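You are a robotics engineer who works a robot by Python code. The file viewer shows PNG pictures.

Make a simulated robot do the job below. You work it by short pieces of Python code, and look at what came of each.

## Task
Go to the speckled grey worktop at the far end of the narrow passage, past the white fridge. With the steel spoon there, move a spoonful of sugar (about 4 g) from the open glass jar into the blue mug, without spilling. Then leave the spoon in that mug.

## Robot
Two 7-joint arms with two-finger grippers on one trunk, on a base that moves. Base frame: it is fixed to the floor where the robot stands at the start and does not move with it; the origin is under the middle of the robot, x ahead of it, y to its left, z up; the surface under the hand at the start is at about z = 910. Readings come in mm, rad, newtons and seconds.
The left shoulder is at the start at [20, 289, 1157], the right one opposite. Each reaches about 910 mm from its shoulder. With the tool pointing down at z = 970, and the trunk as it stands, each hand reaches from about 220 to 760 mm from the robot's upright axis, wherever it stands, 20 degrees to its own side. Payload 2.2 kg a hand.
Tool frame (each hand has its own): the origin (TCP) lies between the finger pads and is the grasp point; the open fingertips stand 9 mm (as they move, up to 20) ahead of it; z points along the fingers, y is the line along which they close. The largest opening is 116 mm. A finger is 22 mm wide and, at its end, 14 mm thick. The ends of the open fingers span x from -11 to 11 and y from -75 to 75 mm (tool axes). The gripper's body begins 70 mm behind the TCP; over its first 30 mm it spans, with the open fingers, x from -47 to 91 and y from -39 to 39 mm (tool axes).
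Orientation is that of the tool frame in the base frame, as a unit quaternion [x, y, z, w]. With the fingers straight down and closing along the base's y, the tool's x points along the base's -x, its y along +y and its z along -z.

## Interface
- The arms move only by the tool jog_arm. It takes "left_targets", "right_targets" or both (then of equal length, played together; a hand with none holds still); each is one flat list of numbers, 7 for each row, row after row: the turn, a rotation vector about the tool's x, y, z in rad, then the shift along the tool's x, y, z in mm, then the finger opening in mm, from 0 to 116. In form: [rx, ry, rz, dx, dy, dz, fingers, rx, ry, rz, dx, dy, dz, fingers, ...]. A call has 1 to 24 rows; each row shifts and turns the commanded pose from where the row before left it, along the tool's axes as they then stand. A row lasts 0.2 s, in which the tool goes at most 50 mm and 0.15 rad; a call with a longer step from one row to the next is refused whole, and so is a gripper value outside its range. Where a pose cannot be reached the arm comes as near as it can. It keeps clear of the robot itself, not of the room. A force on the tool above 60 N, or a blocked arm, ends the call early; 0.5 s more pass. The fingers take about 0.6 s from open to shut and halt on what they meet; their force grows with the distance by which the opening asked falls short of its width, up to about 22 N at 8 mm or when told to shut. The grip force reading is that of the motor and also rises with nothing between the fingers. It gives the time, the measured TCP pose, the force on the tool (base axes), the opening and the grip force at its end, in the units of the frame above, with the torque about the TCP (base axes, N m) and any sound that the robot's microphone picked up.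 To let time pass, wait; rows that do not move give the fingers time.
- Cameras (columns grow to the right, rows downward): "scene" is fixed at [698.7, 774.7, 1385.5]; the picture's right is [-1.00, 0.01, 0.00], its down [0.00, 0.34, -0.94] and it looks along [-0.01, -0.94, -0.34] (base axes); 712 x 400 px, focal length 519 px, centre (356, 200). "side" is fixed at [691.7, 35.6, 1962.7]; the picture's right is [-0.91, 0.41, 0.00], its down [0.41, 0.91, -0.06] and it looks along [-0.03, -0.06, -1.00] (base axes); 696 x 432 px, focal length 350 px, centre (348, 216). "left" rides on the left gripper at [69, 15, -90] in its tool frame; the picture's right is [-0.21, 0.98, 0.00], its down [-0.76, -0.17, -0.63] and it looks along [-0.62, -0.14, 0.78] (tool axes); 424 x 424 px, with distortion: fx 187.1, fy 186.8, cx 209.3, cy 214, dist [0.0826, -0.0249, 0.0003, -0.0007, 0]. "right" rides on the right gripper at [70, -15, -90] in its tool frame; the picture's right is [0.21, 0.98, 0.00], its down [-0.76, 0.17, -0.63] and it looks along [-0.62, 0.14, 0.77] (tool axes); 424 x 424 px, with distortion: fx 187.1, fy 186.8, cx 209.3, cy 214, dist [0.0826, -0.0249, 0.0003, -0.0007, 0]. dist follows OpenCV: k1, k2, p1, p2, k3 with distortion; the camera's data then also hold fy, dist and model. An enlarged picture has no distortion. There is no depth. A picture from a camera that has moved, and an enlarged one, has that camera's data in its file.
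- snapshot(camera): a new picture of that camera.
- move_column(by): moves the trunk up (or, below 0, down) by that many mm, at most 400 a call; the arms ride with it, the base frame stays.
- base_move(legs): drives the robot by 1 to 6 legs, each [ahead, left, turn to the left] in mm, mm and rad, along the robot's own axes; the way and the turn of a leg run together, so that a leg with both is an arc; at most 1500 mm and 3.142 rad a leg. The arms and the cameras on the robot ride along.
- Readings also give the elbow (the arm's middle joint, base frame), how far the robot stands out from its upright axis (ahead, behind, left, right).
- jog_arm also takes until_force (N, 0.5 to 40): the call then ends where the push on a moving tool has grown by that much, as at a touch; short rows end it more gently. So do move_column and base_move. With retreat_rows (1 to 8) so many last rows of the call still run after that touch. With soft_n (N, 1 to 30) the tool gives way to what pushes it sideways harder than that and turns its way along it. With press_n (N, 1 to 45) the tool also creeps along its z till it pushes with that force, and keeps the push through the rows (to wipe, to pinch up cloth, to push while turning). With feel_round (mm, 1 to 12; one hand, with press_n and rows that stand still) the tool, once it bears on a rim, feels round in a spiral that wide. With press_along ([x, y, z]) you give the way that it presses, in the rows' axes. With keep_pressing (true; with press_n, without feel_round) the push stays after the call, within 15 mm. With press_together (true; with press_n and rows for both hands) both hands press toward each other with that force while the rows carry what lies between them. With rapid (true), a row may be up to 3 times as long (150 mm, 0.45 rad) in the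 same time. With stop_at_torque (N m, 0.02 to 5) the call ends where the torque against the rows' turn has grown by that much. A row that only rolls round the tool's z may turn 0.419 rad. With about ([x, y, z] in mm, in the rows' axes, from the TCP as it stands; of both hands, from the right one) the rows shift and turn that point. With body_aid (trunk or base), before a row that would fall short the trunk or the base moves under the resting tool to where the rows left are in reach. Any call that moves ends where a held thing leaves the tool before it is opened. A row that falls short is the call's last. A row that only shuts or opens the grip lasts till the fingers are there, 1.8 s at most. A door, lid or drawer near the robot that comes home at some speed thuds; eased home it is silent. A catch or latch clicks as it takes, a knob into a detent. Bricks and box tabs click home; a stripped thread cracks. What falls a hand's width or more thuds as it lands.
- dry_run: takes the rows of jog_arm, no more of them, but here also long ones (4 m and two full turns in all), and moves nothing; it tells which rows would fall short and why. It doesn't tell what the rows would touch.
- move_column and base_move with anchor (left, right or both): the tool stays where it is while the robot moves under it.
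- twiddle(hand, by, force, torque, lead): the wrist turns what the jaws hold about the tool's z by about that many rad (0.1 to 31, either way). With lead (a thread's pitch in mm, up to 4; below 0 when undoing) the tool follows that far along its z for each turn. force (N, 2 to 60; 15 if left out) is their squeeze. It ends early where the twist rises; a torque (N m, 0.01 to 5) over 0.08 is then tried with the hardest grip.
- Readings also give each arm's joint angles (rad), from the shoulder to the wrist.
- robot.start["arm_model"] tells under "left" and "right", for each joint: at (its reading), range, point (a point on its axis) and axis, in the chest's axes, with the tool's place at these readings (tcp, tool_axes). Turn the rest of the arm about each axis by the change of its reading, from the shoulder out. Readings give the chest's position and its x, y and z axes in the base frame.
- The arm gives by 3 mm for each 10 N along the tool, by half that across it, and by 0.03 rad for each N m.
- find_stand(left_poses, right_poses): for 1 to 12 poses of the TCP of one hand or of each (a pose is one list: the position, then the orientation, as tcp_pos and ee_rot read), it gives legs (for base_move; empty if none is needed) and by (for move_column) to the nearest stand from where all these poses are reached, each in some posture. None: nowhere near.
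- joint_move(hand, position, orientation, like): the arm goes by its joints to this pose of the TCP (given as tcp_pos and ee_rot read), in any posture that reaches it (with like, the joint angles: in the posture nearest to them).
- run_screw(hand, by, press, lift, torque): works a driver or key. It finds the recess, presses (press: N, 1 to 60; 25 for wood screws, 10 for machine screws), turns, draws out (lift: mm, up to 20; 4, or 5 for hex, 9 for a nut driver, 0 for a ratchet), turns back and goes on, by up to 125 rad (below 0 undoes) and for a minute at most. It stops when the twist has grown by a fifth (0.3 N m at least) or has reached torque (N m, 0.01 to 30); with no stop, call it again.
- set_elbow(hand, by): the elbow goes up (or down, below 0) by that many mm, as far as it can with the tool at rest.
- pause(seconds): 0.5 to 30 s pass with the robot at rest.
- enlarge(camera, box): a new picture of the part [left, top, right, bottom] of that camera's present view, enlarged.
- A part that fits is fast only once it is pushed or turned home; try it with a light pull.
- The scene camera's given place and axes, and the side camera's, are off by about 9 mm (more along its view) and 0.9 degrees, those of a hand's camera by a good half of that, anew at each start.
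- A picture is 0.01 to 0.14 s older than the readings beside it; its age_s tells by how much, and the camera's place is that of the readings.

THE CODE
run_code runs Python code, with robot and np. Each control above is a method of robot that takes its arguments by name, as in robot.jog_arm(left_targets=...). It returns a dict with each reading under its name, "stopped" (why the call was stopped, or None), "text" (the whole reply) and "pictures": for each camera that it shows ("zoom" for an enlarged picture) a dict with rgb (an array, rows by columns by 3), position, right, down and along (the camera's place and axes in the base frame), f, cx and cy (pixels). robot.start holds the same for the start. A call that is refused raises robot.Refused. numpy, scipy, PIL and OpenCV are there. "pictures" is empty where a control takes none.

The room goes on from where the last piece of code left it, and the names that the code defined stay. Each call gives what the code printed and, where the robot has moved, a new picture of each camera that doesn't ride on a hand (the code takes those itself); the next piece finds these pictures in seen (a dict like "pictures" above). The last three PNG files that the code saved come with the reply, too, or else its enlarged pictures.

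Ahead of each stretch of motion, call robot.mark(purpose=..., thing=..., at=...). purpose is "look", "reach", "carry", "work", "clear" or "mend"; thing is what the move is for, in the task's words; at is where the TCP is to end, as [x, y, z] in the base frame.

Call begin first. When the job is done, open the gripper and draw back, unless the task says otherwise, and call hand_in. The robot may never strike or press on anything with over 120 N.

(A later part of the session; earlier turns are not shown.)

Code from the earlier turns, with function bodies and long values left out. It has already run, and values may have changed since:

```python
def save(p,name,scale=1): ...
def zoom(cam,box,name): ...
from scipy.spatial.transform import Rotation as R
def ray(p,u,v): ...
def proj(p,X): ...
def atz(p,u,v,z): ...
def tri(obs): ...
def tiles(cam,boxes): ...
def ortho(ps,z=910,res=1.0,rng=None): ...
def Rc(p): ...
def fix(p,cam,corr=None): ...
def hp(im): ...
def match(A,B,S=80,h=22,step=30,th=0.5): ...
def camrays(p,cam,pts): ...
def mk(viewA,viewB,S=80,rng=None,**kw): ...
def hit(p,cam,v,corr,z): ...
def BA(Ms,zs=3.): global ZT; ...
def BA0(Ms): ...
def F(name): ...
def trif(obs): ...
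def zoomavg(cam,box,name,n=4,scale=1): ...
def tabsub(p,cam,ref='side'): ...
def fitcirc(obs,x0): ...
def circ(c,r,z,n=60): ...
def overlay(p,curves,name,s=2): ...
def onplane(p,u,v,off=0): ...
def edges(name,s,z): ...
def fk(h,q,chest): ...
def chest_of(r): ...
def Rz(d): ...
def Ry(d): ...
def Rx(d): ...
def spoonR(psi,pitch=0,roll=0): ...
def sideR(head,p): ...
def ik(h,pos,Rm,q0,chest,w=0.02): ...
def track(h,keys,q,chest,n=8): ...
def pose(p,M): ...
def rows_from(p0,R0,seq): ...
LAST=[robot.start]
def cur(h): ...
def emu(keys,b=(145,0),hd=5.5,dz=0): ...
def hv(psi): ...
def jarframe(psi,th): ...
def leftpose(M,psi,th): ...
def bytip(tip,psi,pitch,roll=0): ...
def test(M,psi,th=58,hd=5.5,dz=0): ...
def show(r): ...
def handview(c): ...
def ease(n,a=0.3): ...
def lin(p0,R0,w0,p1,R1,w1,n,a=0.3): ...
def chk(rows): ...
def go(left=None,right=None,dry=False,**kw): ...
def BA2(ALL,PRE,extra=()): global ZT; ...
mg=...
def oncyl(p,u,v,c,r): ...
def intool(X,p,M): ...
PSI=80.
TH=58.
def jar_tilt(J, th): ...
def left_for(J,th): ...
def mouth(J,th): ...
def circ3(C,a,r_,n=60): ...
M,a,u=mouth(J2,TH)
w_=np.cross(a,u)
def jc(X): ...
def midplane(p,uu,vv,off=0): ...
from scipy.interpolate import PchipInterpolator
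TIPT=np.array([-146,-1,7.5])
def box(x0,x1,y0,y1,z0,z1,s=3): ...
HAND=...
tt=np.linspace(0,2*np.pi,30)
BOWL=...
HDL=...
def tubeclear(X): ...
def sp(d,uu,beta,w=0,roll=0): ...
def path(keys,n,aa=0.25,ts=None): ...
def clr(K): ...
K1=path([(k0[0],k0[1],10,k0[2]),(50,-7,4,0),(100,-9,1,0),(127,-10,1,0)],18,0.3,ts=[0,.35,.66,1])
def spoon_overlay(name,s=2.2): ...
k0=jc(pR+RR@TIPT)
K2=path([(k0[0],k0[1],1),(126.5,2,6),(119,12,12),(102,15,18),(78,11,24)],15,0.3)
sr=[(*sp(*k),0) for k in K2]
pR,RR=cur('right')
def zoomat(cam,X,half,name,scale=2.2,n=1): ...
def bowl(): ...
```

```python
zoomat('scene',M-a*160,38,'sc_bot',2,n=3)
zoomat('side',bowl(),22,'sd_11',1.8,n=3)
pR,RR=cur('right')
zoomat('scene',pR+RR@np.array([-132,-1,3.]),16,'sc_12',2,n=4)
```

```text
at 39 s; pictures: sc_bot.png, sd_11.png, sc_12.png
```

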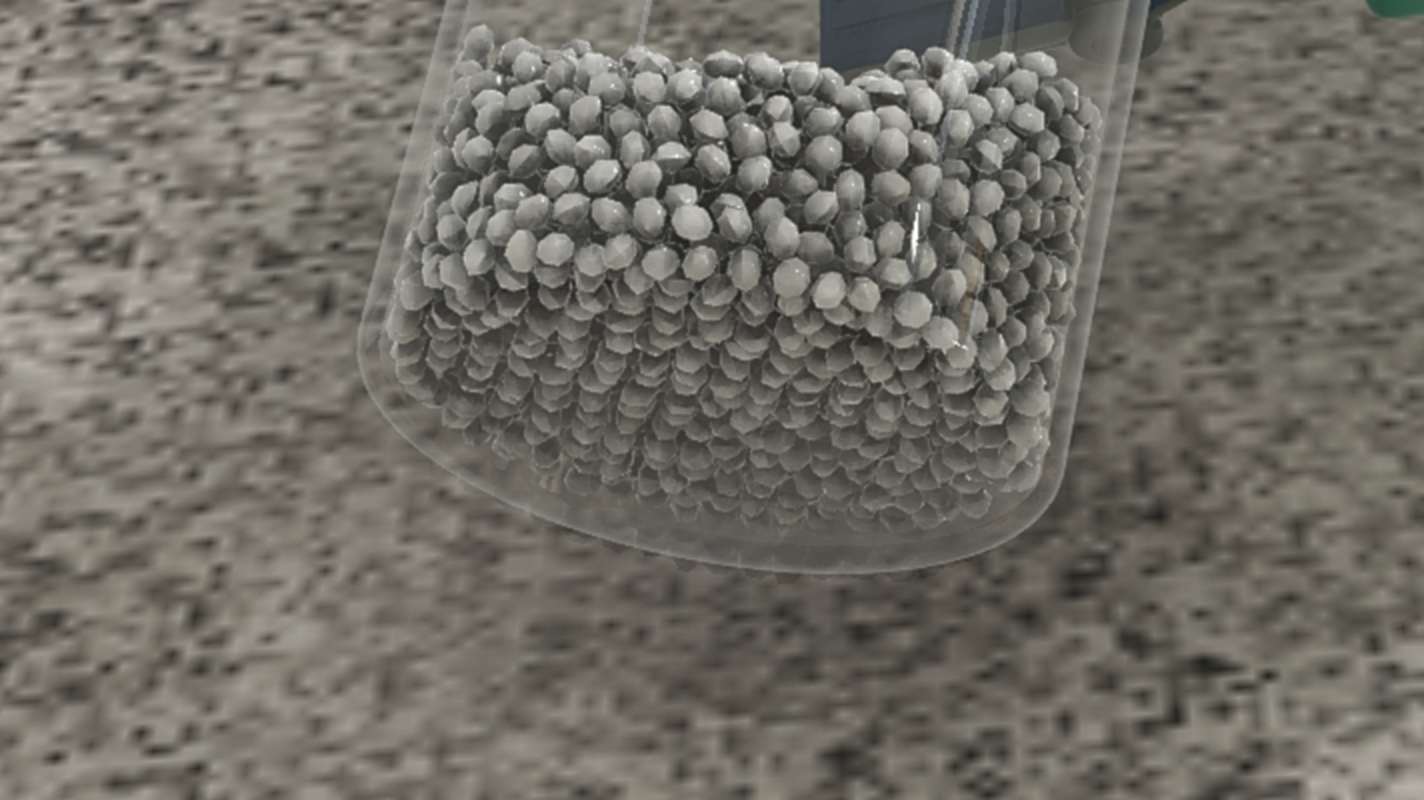

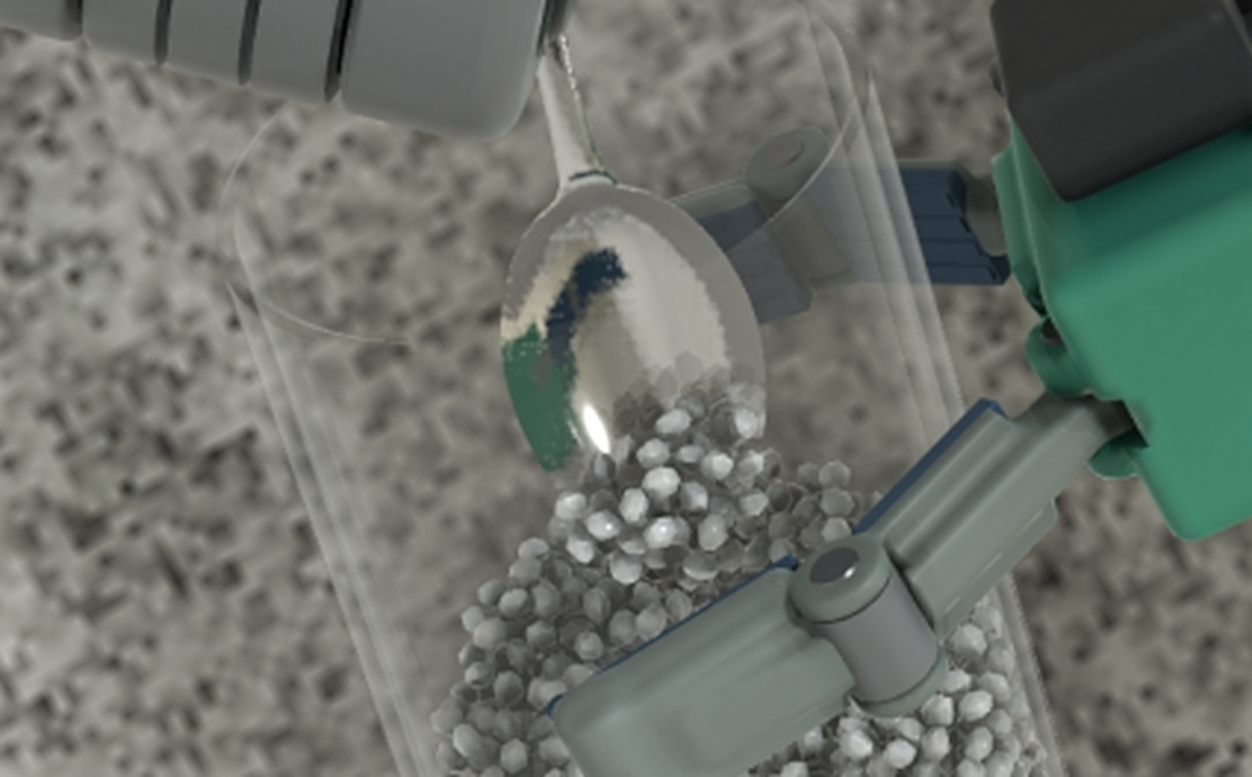

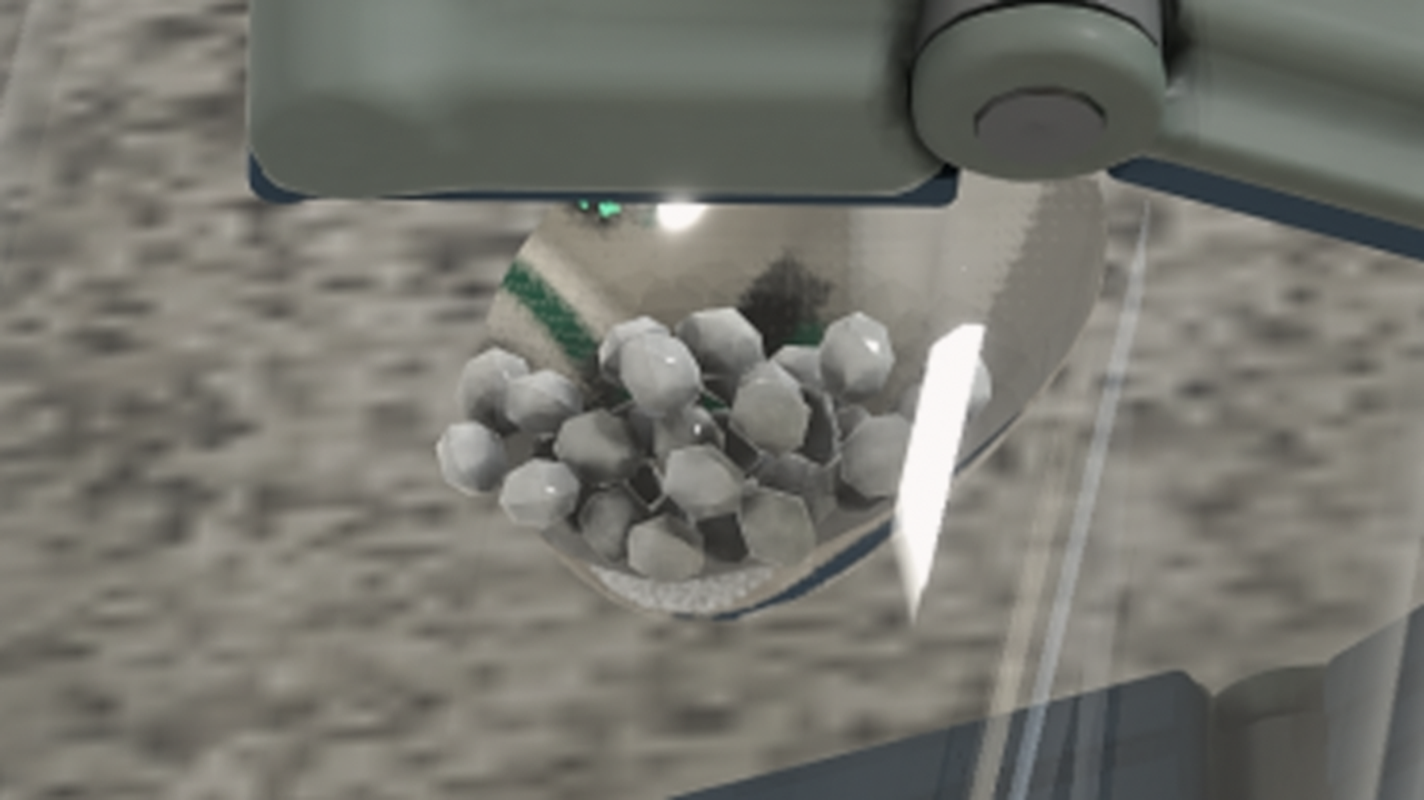

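```python
pR,RR=cur('right')
zoomat('right',pR+RR@np.array([-133,-1,3.]),22,'r_12',2.4,n=4)
OBS={'r_11':(2.2,[(540,455),(343,488),(455,480),(397,510),(502,517),(590,527),(320,555),(447,572),(508,570),(560,575),(630,570),(385,590),(262,580),(307,635),(375,665),(443,652),(493,662),(552,650),(612,625),(585,672),(520,640),(400,722),(500,722),(563,718),(620,660),(312,675),(360,720),(450,610),(255,625)]),
'sc_12':(2,[(495,385),(542,400),(470,455),(540,492),(597,445),(635,352),(660,372),(720,345),(688,432),(702,482),(612,520),(667,547),(775,525),(772,407),(800,370),(857,352),(878,455),(795,480),(950,385),(810,425),(845,425),(515,450),(725,535)]),
'sd_11':(1.8,[(673,422),(743,420),(653,452),(717,463),(687,455),(750,462),(660,481),(694,495),(752,502),(633,505),(570,505),(603,525),(665,530),(712,533),(581,548),(625,568),(700,567),(636,545),(622,447),(602,465),(700,405),(718,415),(735,395),(670,558),(728,555)])}
rays={n:[ray(F(n),x/s,y/s) for x,y in pts] for n,(s,pts) in OBS.items()}
from scipy.optimize import linear_sum_assignment
def cands(offs):
    out=[]
    for i,(o1,d1) in enumerate(rays['r_11']):
        for j,(o2,d2) in enumerate(rays['sd_11']):
            o2=o2+offs[0];A=2*np.eye(3)-np.outer(d1,d1)-np.outer(d2,d2);X=np.linalg.solve(A,o1-d1*(d1@o1)+o2-d2*(d2@o2))
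            e1=np.linalg.norm(np.cross(X-o1,d1));t=intool(X,pR,RR)
            if e1>1.2 or not(-150<t[0]<-108 and -8<t[2]<18): continue
            es=[np.linalg.norm(np.cross(X-o3-offs[1],d3)) for o3,d3 in rays['sc_12']];k=int(np.argmin(es))
            out.append((e1,es[k],i,j,k,t))
    return out
best=[]
for dx in np.arange(-3,3.1,1):
  for dx2 in np.arange(-3,3.1,1):
    for dz in np.arange(-3,3.1,1):
        c=cands([np.array([dx,0,0]),np.array([dx2,0,dz])]);best.append((sum(np.exp(-(x[0]/.4)**2-(x[1]/.8)**2) for x in c),dx,dx2,dz))
best.sort(reverse=True);print(best[:3]);_,dx,dx2,dz=best[0]
for x in sorted(cands([np.array([dx,0,0]),np.array([dx2,0,dz])]),key=lambda x:x[0]*2+x[1])[:30]: print(np.round(x[:2],1),x[2:5],x[5].round(1))
```

```text
[(np.float64(7.348534253408687), np.float64(0.0), np.float64(0.0), np.float64(0.0)), (np.float64(6.255802834234049), np.float64(0.0), np.float64(0.0), np.float64(-1.0)), (np.float64(4.454131355656914), np.float64(0.0), np.float64(-1.0), np.float64(3.0))]
[0.1 0.2] (28, 14, 2) [-138.5  -15.2    3. ]
[0.1 0.2] (15, 6, 7) [-130.7   -0.7   -0.9]
[0.2 0.1] (4, 4, 17) [-129.9    3.1    9.7]
[0.2 0.4] (14, 9, 5) [-133.2   -5.6   -1.3]
[0.1 0.6] (16, 7, 13) [-134.3    3.7    0.2]
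[0.2 0.5] (19, 8, 16) [-137.8   11.7    1.8]
[0.2 0.4] (10, 1, 18) [-125.8   13.1    4.6]
[0.2 0.6] (13, 11, 1) [-135.6  -11.     1.4]
[0.3 0.5] (1, 19, 4) [-128.2   -9.9    9.8]
[0.1 0.8] (12, 10, 0) [-131.8  -15.3    3.6]
[0.3 0.6] (17, 3, 15) [-130.4    8.    -0. ]
[0.1 1.1] (8, 4, 19) [-129.     3.7    5.1]
[0.  1.2] (22, 13, 13) [-140.2    5.2   -1.8]
[0.1 1.2] (24, 5, 18) [-131.4   13.3    0.1]
[0.3 0.9] (4, 0, 14) [-123.9    2.5    6.8]
[0.4 0.9] (25, 15, 3) [-142.9   -9.6    1.6]
[0.2 1.3] (9, 3, 16) [-131.5    8.     6.2]
[0.8 0.3] (21, 12, 6) [-137.8   -2.2   -3.3]
[0.1 1.6] (16, 13, 12) [-141.3    4.6    3.3]
[0.4 1.1] (6, 11, 3) [-136.9  -11.3    8.3]
[0.7 0.4] (14, 17, 4) [-139.6   -6.     1.2]
[0.2 1.5] (7, 2, 7) [-127.    -1.2    3.5]
[0.1 1.9] (3, 18, 6) [-125.8   -5.8    7.3]
[0.2 1.8] (27, 2, 7) [-126.4   -0.8    0.3]
[0.2 1.8] (7, 6, 8) [-132.    -1.1    5.7]
[0.3 1.8] (2, 2, 9) [-128.4   -1.5   11.5]
[0.7 0.9] (8, 7, 12) [-135.7    3.7    8. ]
[1.  0.3] (20, 13, 12) [-141.4    5.5    5.1]
[0.4 1.8] (22, 24, 17) [-144.5    6.2    0.1]
[0.  2.5] (25, 11, 1) [-134.9  -10.4   -1.9]
at 39 s; pictures: r_12.png
```

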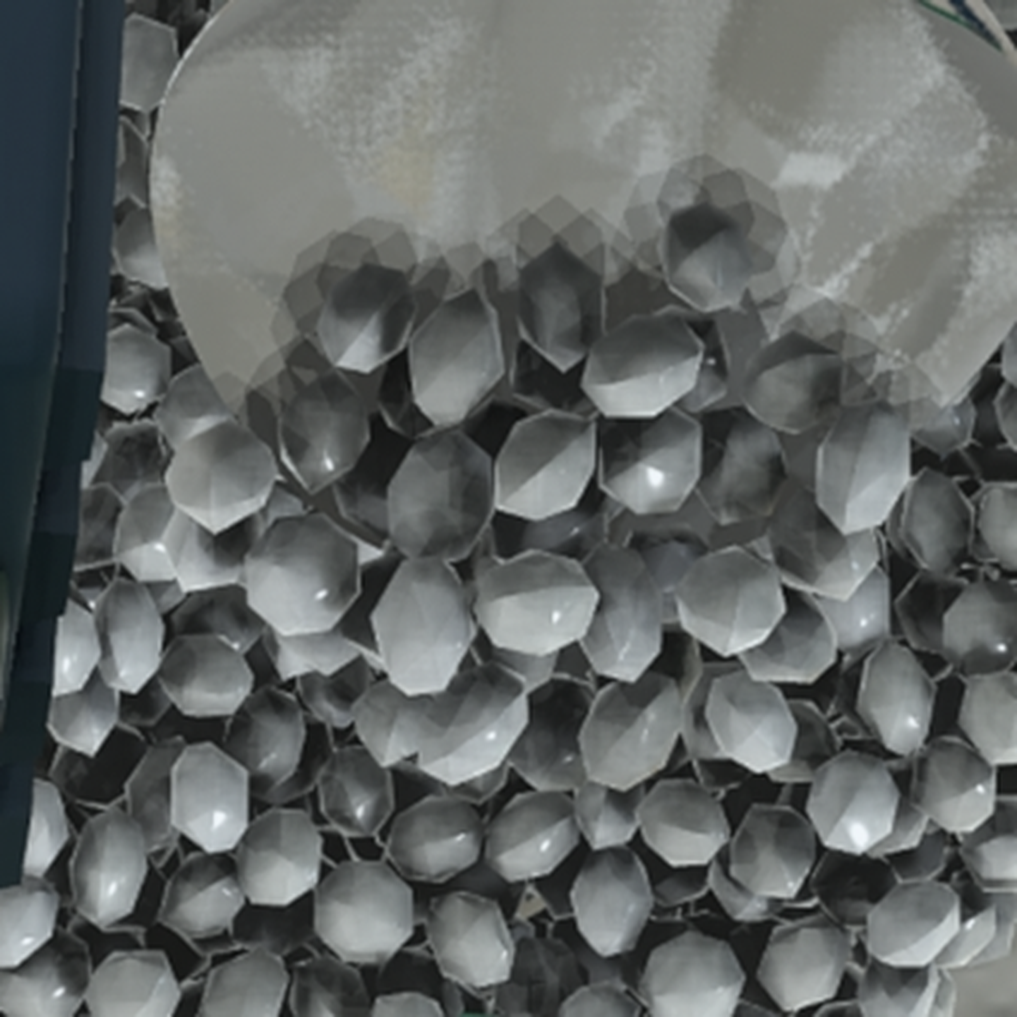

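```python
k0=jc(pR+RR@TIPT)
print(np.degrees(R.from_matrix(RR@spoonR(PSI,8).T).as_rotvec()), 'tool -y side rises for roll 6:',(spoonR(PSI,0,-6)@[0,-1,0])[2])
K3=path([(k0[0],k0[1],24,k0[2],0),(45,12,33,0,-3),(12,14,41,0,-6)],12,0.4);clr(K3)
sr=[(*sp(*k),0) for k in K3];print(sr[-1][0])
go(None,sr,dry=True)
robot.mark(purpose='carry',thing='spoonful of sugar',at=[float(x) for x in sr[-1][0]])
r=go(None,sr);pR,RR=cur('right');print(jc(pR+RR@TIPT))
zoomat('right',bowl(),28,'r_13');zoomat('scene',bowl(),22,'sc_13',1.8,n=3);zoomat('side',bowl(),20,'sd_13',1.8,n=3)
```

```text
[-0.2   0.22  0.07] tool -y side rises for roll 6: 0.10452846326765346
[75.9  6.4 24.2  1.  -0.1] hand 43.2 spoon 16.5
[73.   7.1 25.1  0.9 -0.4] hand 45.3 spoon 17.0
[67.9  8.3 26.6  0.6 -0.8] hand 48.9 spoon 18.4
[60.9  9.7 28.6  0.3 -1.5] hand 53.8 spoon 21.5
[53.1 11.  30.8  0.1 -2.2] hand 59.4 spoon 23.6
[45.1 12.  33.   0.  -3. ] hand 65.0 spoon 22.9
[37.  12.7 35.1  0.  -3.7] hand 70.7 spoon 22.5
[28.8 13.3 37.1  0.  -4.5] hand 76.4 spoon 23.1
[21.5 13.8 38.8  0.  -5.1] hand 81.5 spoon 24.3
[16.  13.9 40.1  0.  -5.6] hand 85.4 spoon 25.5
[12.8 14.  40.8  0.  -5.9] hand 87.6 spoon 26.2
[12. 14. 41.  0. -6.] hand 88.1 spoon 26.4
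[ 753.59 -120.42 1028.43]
right (12, np.float64(0.04), np.float64(6.6))
every row is in reach
right (12, np.float64(0.04), np.float64(6.6))
t 42.1 stopped None
left [788.6, 61.3, 1002.5] [0.365, 0.651, 0.328, 0.579] F [0.0, 0.6, -6.1] M [-0.26, 0.04, -0.01] w 100.8 gf 21.4 
   q [2.046, -0.19, 0.618, 1.681, 0.401, 1.251, -1.611] elbow [469.3, 241.2, 1292.2]
right [752.9, -119.8, 1028.9] [-0.636, 0.766, 0.01, 0.097] F [-0.5, -0.7, 0.2] M [-0.03, -0.03, -0.02] w 10.2 gf 21.2 
   q [2.07, 0.506, 1.044, 1.539, -1.157, -1.148, -0.414] elbow [506.9, -402.3, 1301.3]
base [147.3, 5.6, 0.098] chest [153.0, 6.0, 1155.4]
right joints allow a turn about the tool's z of : [4.538, -2.618]
[11.72 15.22  0.54]
at 42 s; pictures: scene, side, r_13.png, sc_13.png, sd_13.png
```

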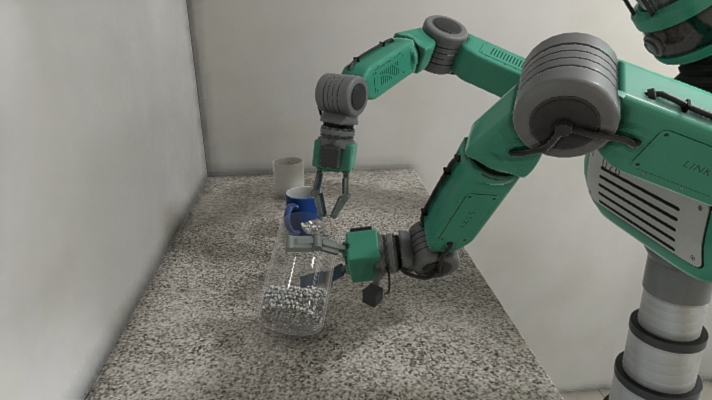

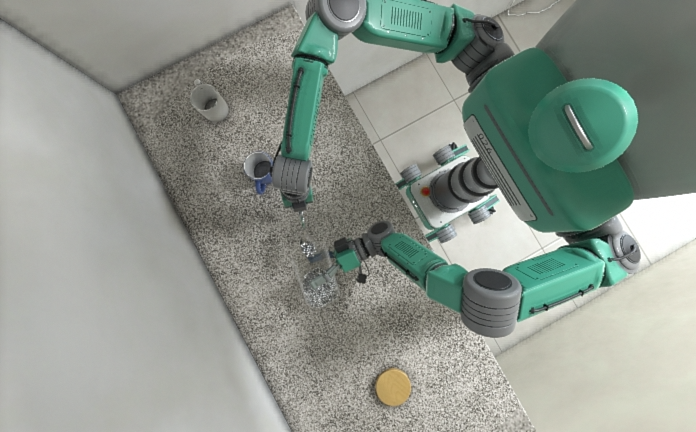

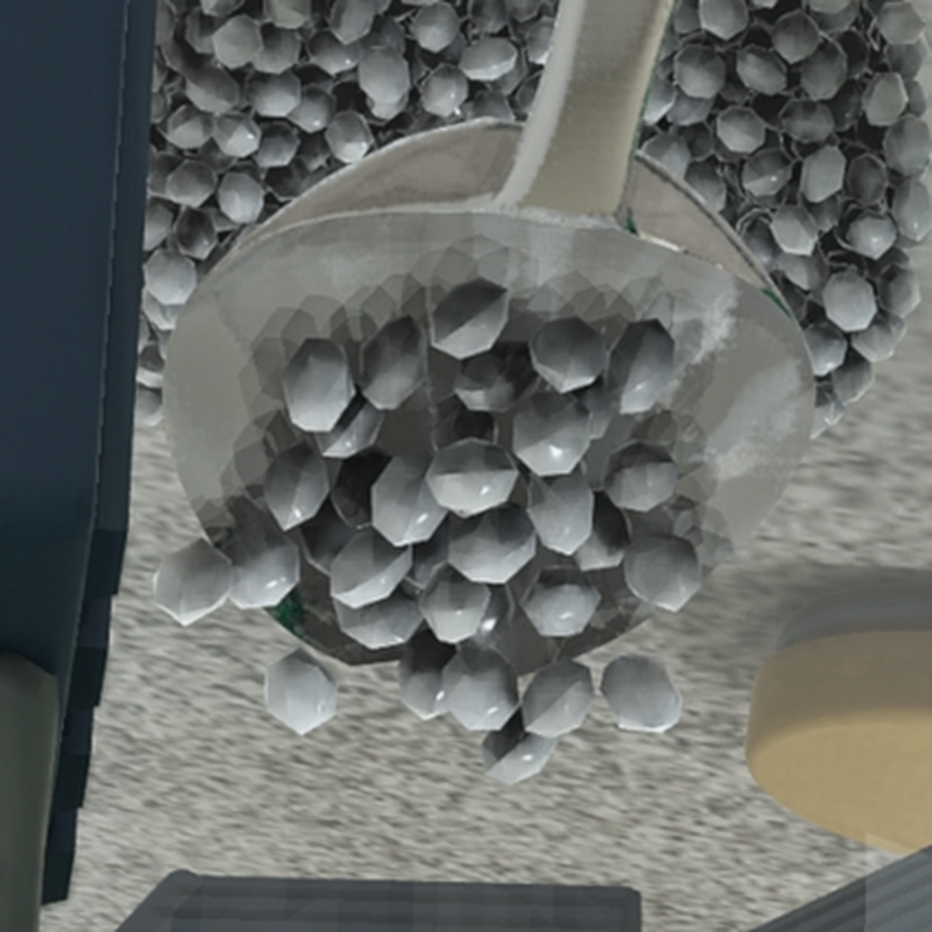

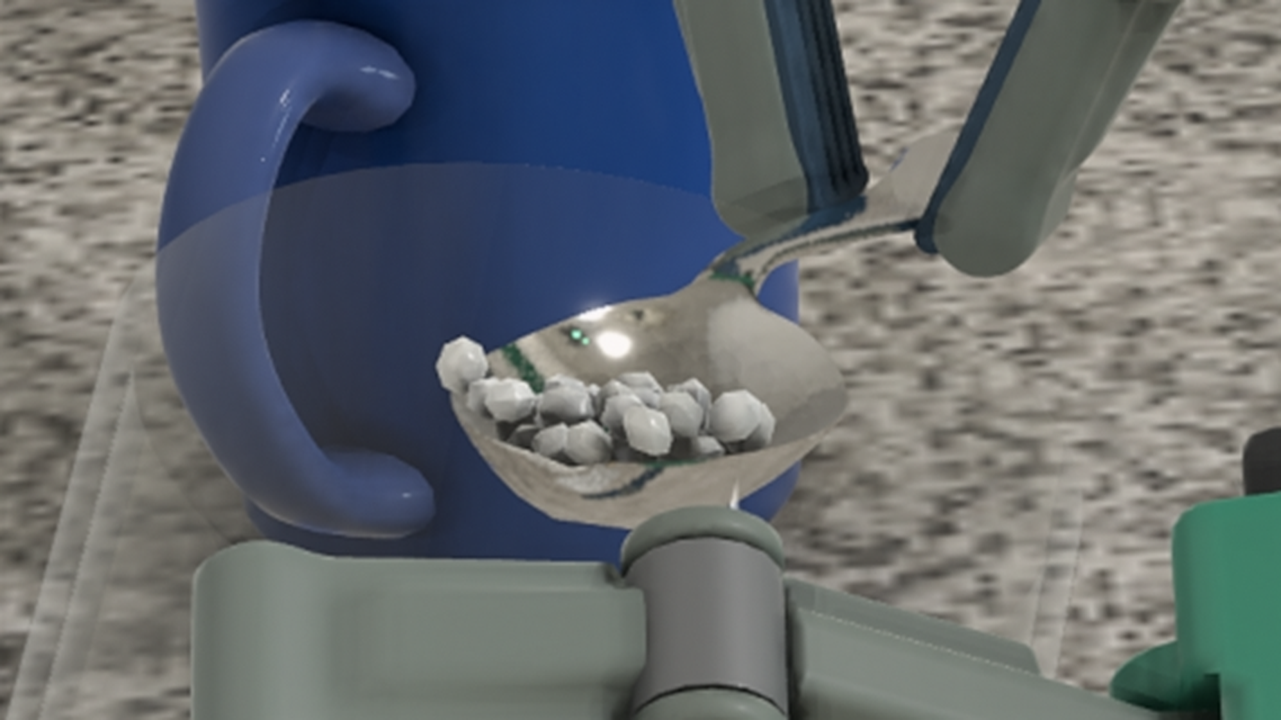

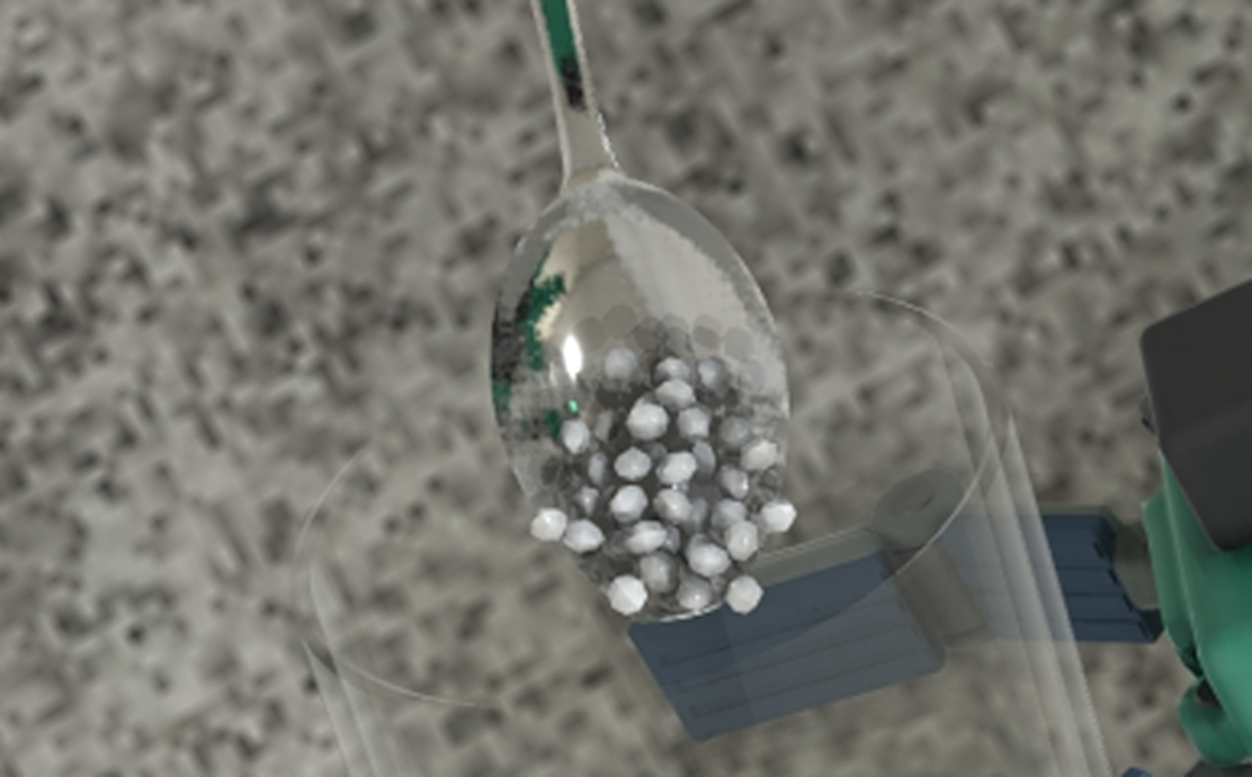

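```python
MG=np.array([mg[0],mg[1]]);t0=pR+RR@TIPT;print(t0,MG)
ke=[(*t0,80,-9,-6),(t0[0]-3,t0[1]-55,1064,81,-8,-4),(803,-170,1064,87,-7,-2),(MG[0],MG[1]+12,1046,90,-2,0)]
f=PchipInterpolator([0,.2,.7,1],np.array(ke));K4=f(np.clip(ease(24,0.4),0,1))
sr=[(*bytip(k[:3],k[3],k[4],k[5]),0) for k in K4]
def mugclear(X):
    rr=np.linalg.norm(X[:,:2]-MG,axis=1);dr=np.maximum(0,np.abs(rr-38)-2);return np.hypot(dr,np.maximum(0,X[:,2]-1005.5)).min()
SPN=np.vstack([BOWL,HDL])
print([round(mugclear(np.vstack([HAND,SPN])@m.T+p)) for p,m,_ in sr]);print([round(tubeclear(SPN@m.T+p)) for p,m,_ in sr[:12]])
rr_=go(None,sr,dry=True)
if 'every row' in rr_['text']:
    robot.mark(purpose='carry',thing='spoonful of sugar',at=[float(x) for x in sr[-1][0]])
    r=go(None,sr);pR,RR=cur('right');print(pR+RR@TIPT)
    zoomat('right',bowl(),28,'r_14');zoomat('scene',bowl()-[0,0,25],45,'sc_14',1.8,n=2);zoomat('side',bowl(),25,'sd_14',1.8,n=3)
```

```text
[ 780.13   22.91 1045.19] [ 816.88 -264.75]
[82, 80, 76, 70, 63, 55, 47, 38, 31, 26, 25, 25, 26, 27, 29, 32, 39, 39, 40, 37, 33, 31, 29, 29]
[26, 27, 29, 32, 37, 46, 56, 64, 74, 86, 99, 113]
right (24, np.float64(0.02), np.float64(18.6))
every row is in reach
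right (24, np.float64(0.02), np.float64(18.6))
t 47.0 stopped None
left [788.6, 61.3, 1002.5] [0.365, 0.651, 0.328, 0.579] F [0.5, -0.4, -6.8] M [-0.25, 0.02, -0.01] w 100.8 gf 21.7 
   q [2.051, -0.185, 0.62, 1.686, 0.401, 1.25, -1.609] elbow [472.5, 244.9, 1293.8]
right [815.8, -399.2, 1048.8] [-0.707, 0.707, 0.014, 0.013] F [0.2, 0.5, -0.3] M [-0.04, 0.01, 0.05] w 10.2 gf 22.1 
   q [2.025, 0.737, 1.0, 1.047, -1.127, -1.513, -1.269] elbow [478.1, -475.1, 1264.2]
base [147.3, 5.6, 0.098] chest [153.7, 3.8, 1151.9]
right joints allow a turn about the tool's z of : [5.061, -1.745]
[ 816.79 -253.02 1046.88]
at 47 s; pictures: scene, side, r_14.png, sc_14.png, sd_14.png
```

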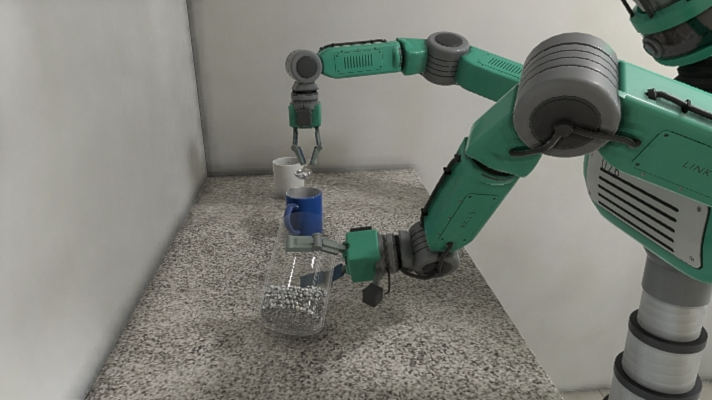

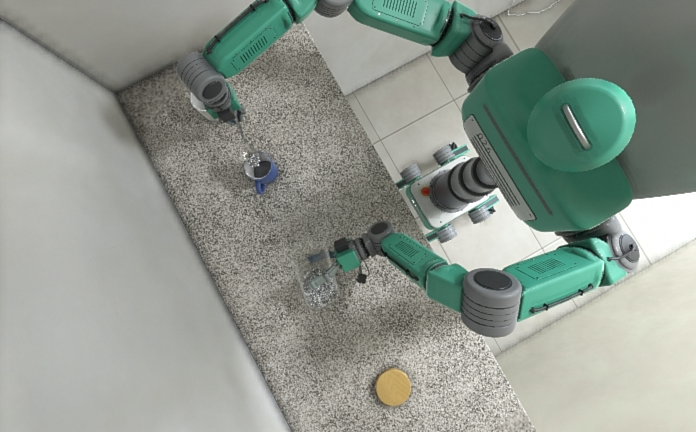

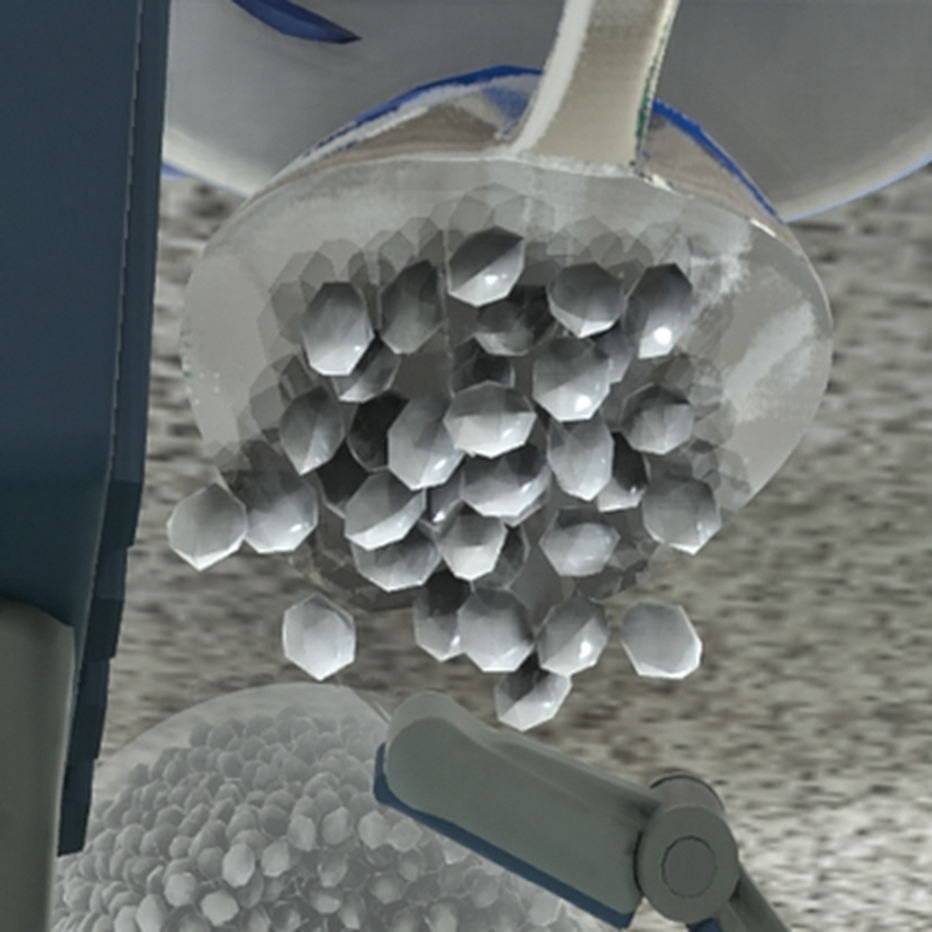

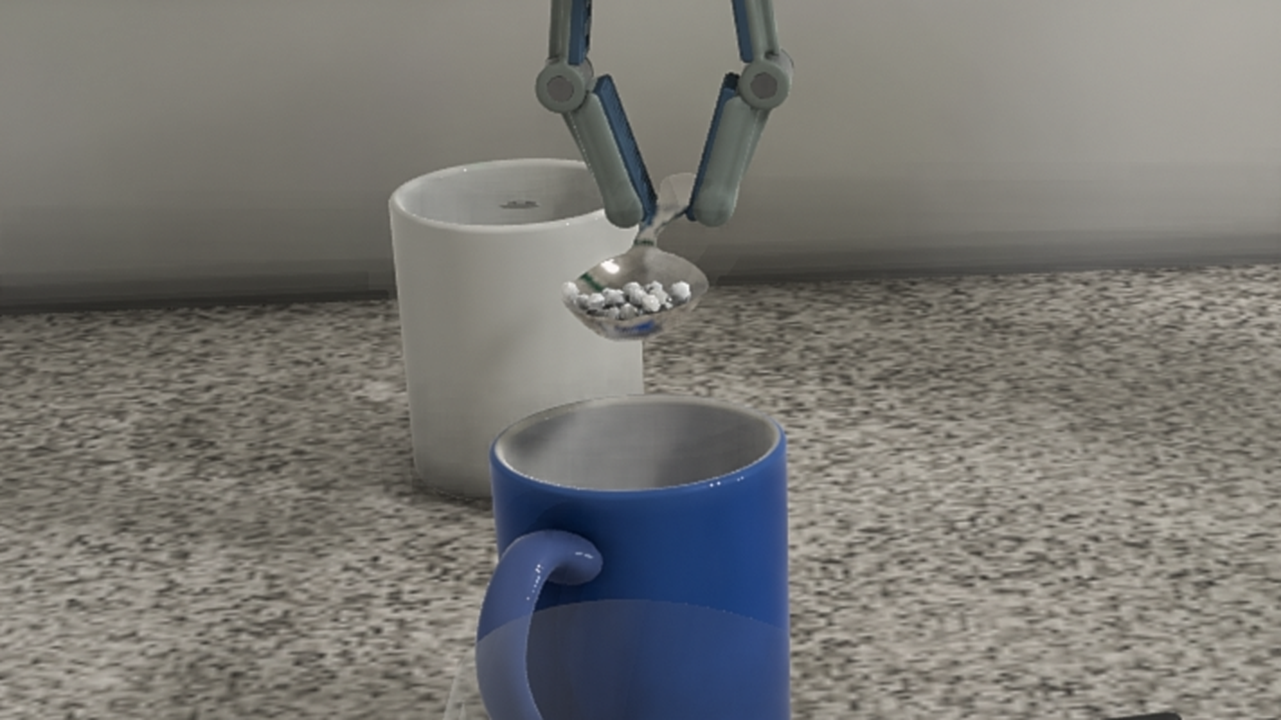

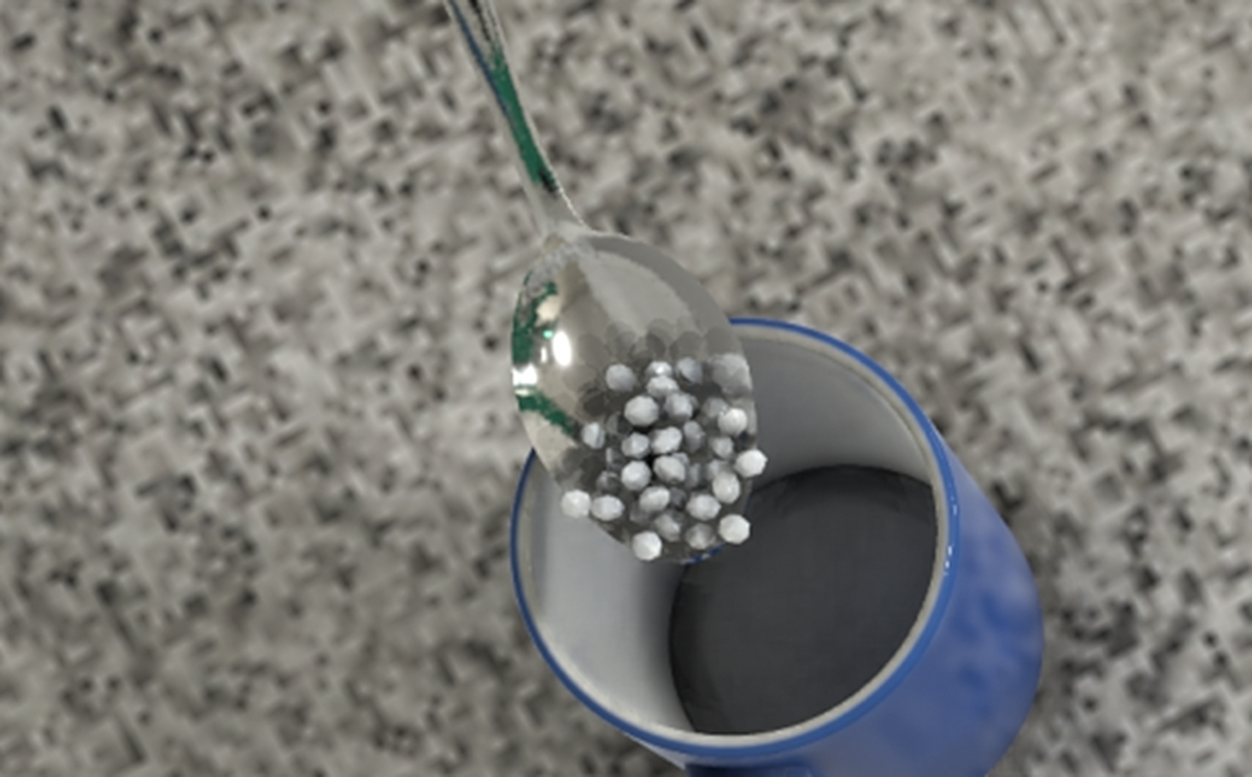

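```python
def mp(s,z,pitch,x=0): return bytip([MG[0]+x,MG[1]+s,z],90,pitch)
t0=pR+RR@TIPT
ke=np.array([(t0[1]-MG[1],t0[2],-2),(15,1020,14),(16,997,34),(14,972,55),(10,948,74)])
f=PchipInterpolator([0,.23,.48,.75,1],ke);K5=f(np.clip(ease(24,0.25),0,1))
sr=[(*mp(*k),0) for k in K5]
print([round(mugclear(np.vstack([HAND,SPN])@m.T+p)) for p,m,_ in sr])
rr_=go(None,sr,dry=True)
go(None,[(*mp(*k),0) for k in [K5[8],K5[16],K5[-1],(5,945,88),(27,919,58)]],dry=True)
q=track('right',[('a',*mp(*K5[12])),('b',*mp(*K5[-1]))],np.array(LAST[0]['right_joint angles']),chest_of(LAST[0]))
if 'every row' in rr_['text']:
    robot.mark(purpose='work',thing='sugar into the blue mug',at=[float(x) for x in sr[-1][0]])
    r=go(None,sr);pR,RR=cur('right');print(pR+RR@TIPT)
    zoomat('right',bowl(),45,'r_15');zoomat('scene',[*MG,1020],70,'sc_15',1.8,n=1);zoomat('side',[*MG,980],28,'sd_15',1.8,n=2)
```

```text
[29, 28, 26, 24, 21, 18, 16, 14, 14, 13, 13, 13, 13, 13, 13, 13, 14, 15, 15, 15, 15, 15, 15, 15]
right (24, np.float64(0.075), np.float64(8.4))
every row is in reach
right (5, np.float64(0.579), np.float64(67.9))
every row is in reach
right a [ 2.1   0.39  0.76  1.11 -1.45 -1.71 -1.02] err 0.0 elbow [ 517. -370. 1306.] wrist [ 816. -224. 1249.] ext 629
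right b [ 1.97  0.04  0.56  0.98 -1.64 -1.94 -0.95] err 0.0 elbow [ 543. -246. 1267.] wrist [ 816.  -88. 1148.] ext 648
right (24, np.float64(0.075), np.float64(8.4))
t 52.5 stopped None
left [788.4, 61.3, 1002.7] [0.365, 0.651, 0.328, 0.579] F [0.8, 0.3, -7.0] M [-0.27, 0.06, 0.0] w 100.8 gf 21.6 
   q [2.042, -0.192, 0.618, 1.679, 0.401, 1.253, -1.611] elbow [473.3, 239.3, 1292.5]
right [817.5, -286.8, 1090.2] [0.565, -0.563, 0.425, 0.427] F [-0.3, -0.2, -0.6] M [-0.01, -0.01, -0.03] w 10.2 gf 22.0 
   q [2.033, -0.089, 0.272, 0.997, -1.349, -1.775, -0.948] elbow [524.7, -201.4, 1291.4]
base [147.3, 5.6, 0.098] chest [153.6, 6.9, 1156.4]
right joints allow a turn about the tool's z of : [4.014, -1.92]
[ 817.92 -254.09  947.71]
at 53 s; pictures: scene, side, r_15.png, sc_15.png, sd_15.png
```

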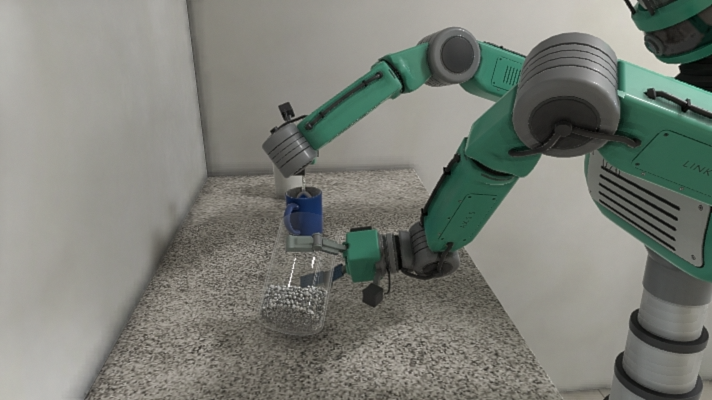

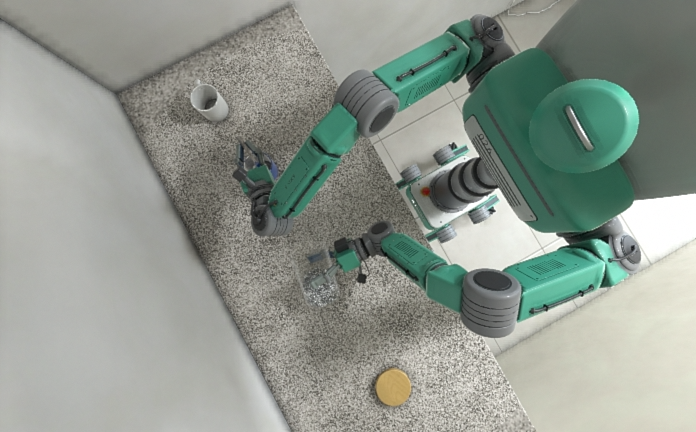

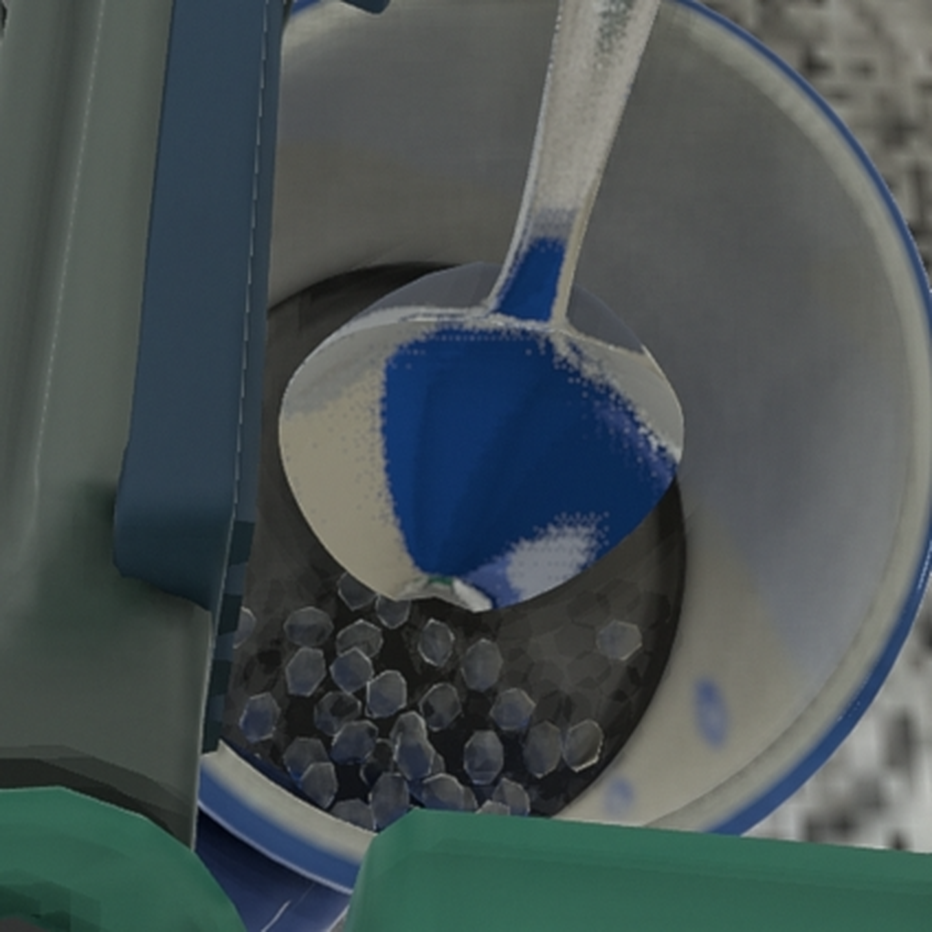

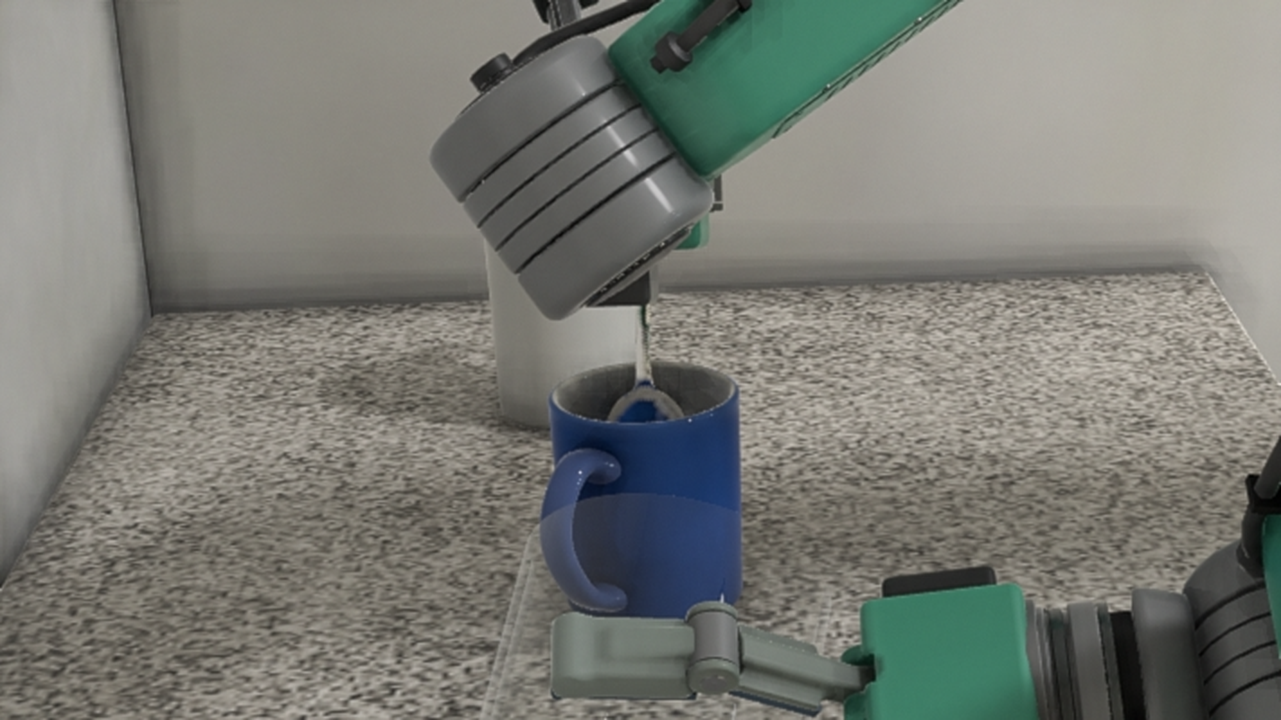

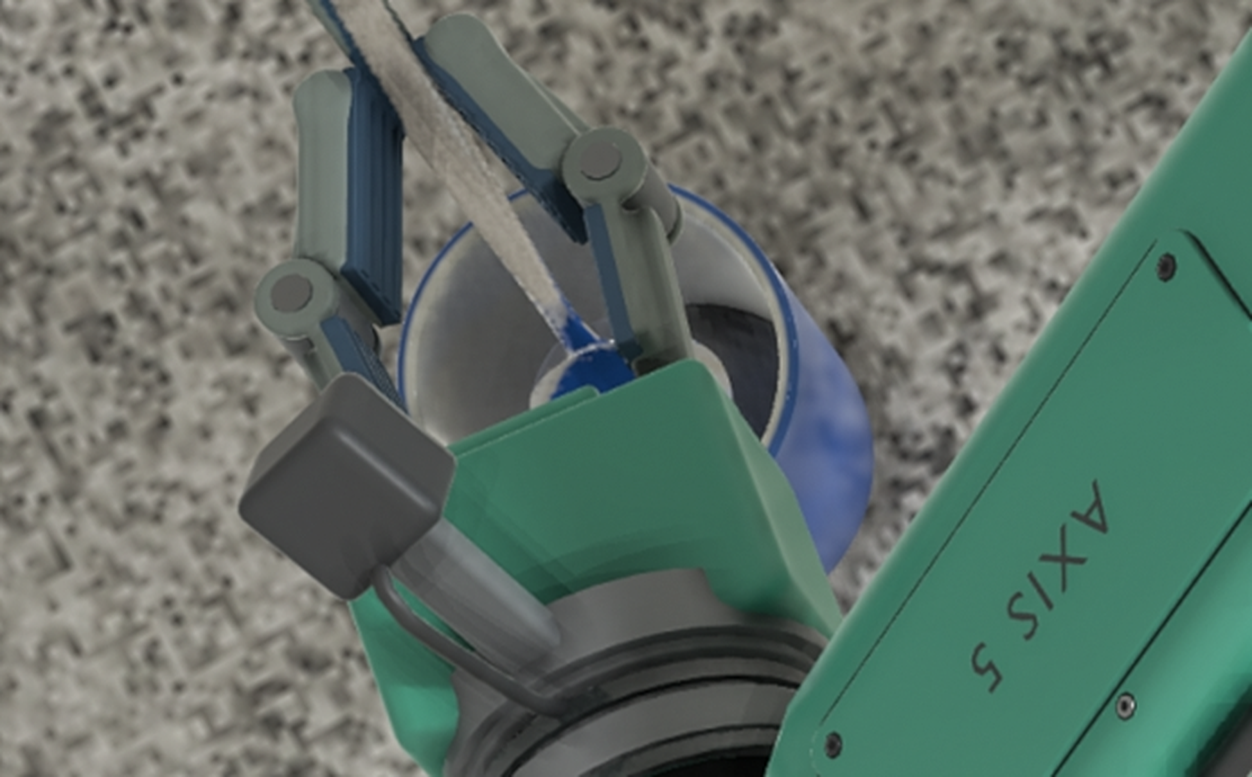

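```python
fl=fitcirc([('sd_14',1.8,[(671,630),(690,720),(760,490),(850,464),(930,483),(685,570)]),('r_15',2.2,[(280,302),(360,268),(430,262),(680,500),(686,560),(660,690),(610,770),(570,810)]),('r_7',2,[(262,165),(305,113),(350,135),(280,203)])],[817,-265,917,31])
rim=fitcirc([('sd_14',1.8,[(512,540),(745,319),(957,520),(740,754),(580,690),(900,385)]),('r_15',2.2,[(700,0),(830,110),(915,250),(900,670),(745,830),(350,888),(200,805)]),('sc_14',1.8,[(491,455),(787,432),(640,394),(640,495)])],[817,-265,1005,40])
def handle_gap(s,z,pitch):
    p,m=mp(s,z,pitch);X=HDL@m.T+p
    Xc=(X[0::2]+X[1::2])/2;Xi=np.vstack([np.linspace(Xc[i],Xc[i+1],20) for i in range(len(Xc)-1)])
    B=BOWL@m.T+p
    return np.min(np.hypot(Xi[:,1]-(MG[1]-37.5),Xi[:,2]-1003.3))-2.2,B[:,2].min(),np.linalg.norm(B[B[:,2]<930][:,:2]-MG,axis=1).max()
for s in (24,27,30):
    for pt in (54,56,58,60): print(s,pt,np.round(handle_gap(s,919,pt),1))
```

```text
[ 816.6  -266.16  914.75   34.03] [ 0.55  0.55  0.08  0.21  0.03  0.68 -0.28 -0.88 -1.47 -1.84 -1.28 -0.06  0.62  1.08 -0.25  1.45  1.27 -5.97]
[ 817.13 -264.29 1005.81   39.34] [ 0.17  1.01  0.13 -1.18 -1.47  1.07 -1.34 -2.06 -1.91 -0.36 -0.62  0.7   1.34 -0.09  1.21  1.09  0.58]
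24 54 [  0.3 919.9  25. ]
24 56 [ -1.  919.9  25.1]
24 58 [  2.5 919.8  25.2]
24 60 [  6.2 919.8  25.3]
27 54 [ -1.7 919.9  28. ]
27 56 [  1.1 919.9  28.1]
27 58 [  4.8 919.8  28.1]
27 60 [  8.5 919.8  28.1]
30 54 [ -0.4 919.9  31. ]
30 56 [  3.3 919.9  31.1]
30 58 [  7.1 919.8  31.1]
30 60 [ 10.8 919.8  31.1]
at 53 s; pictures: none, as the robot has not moved
```

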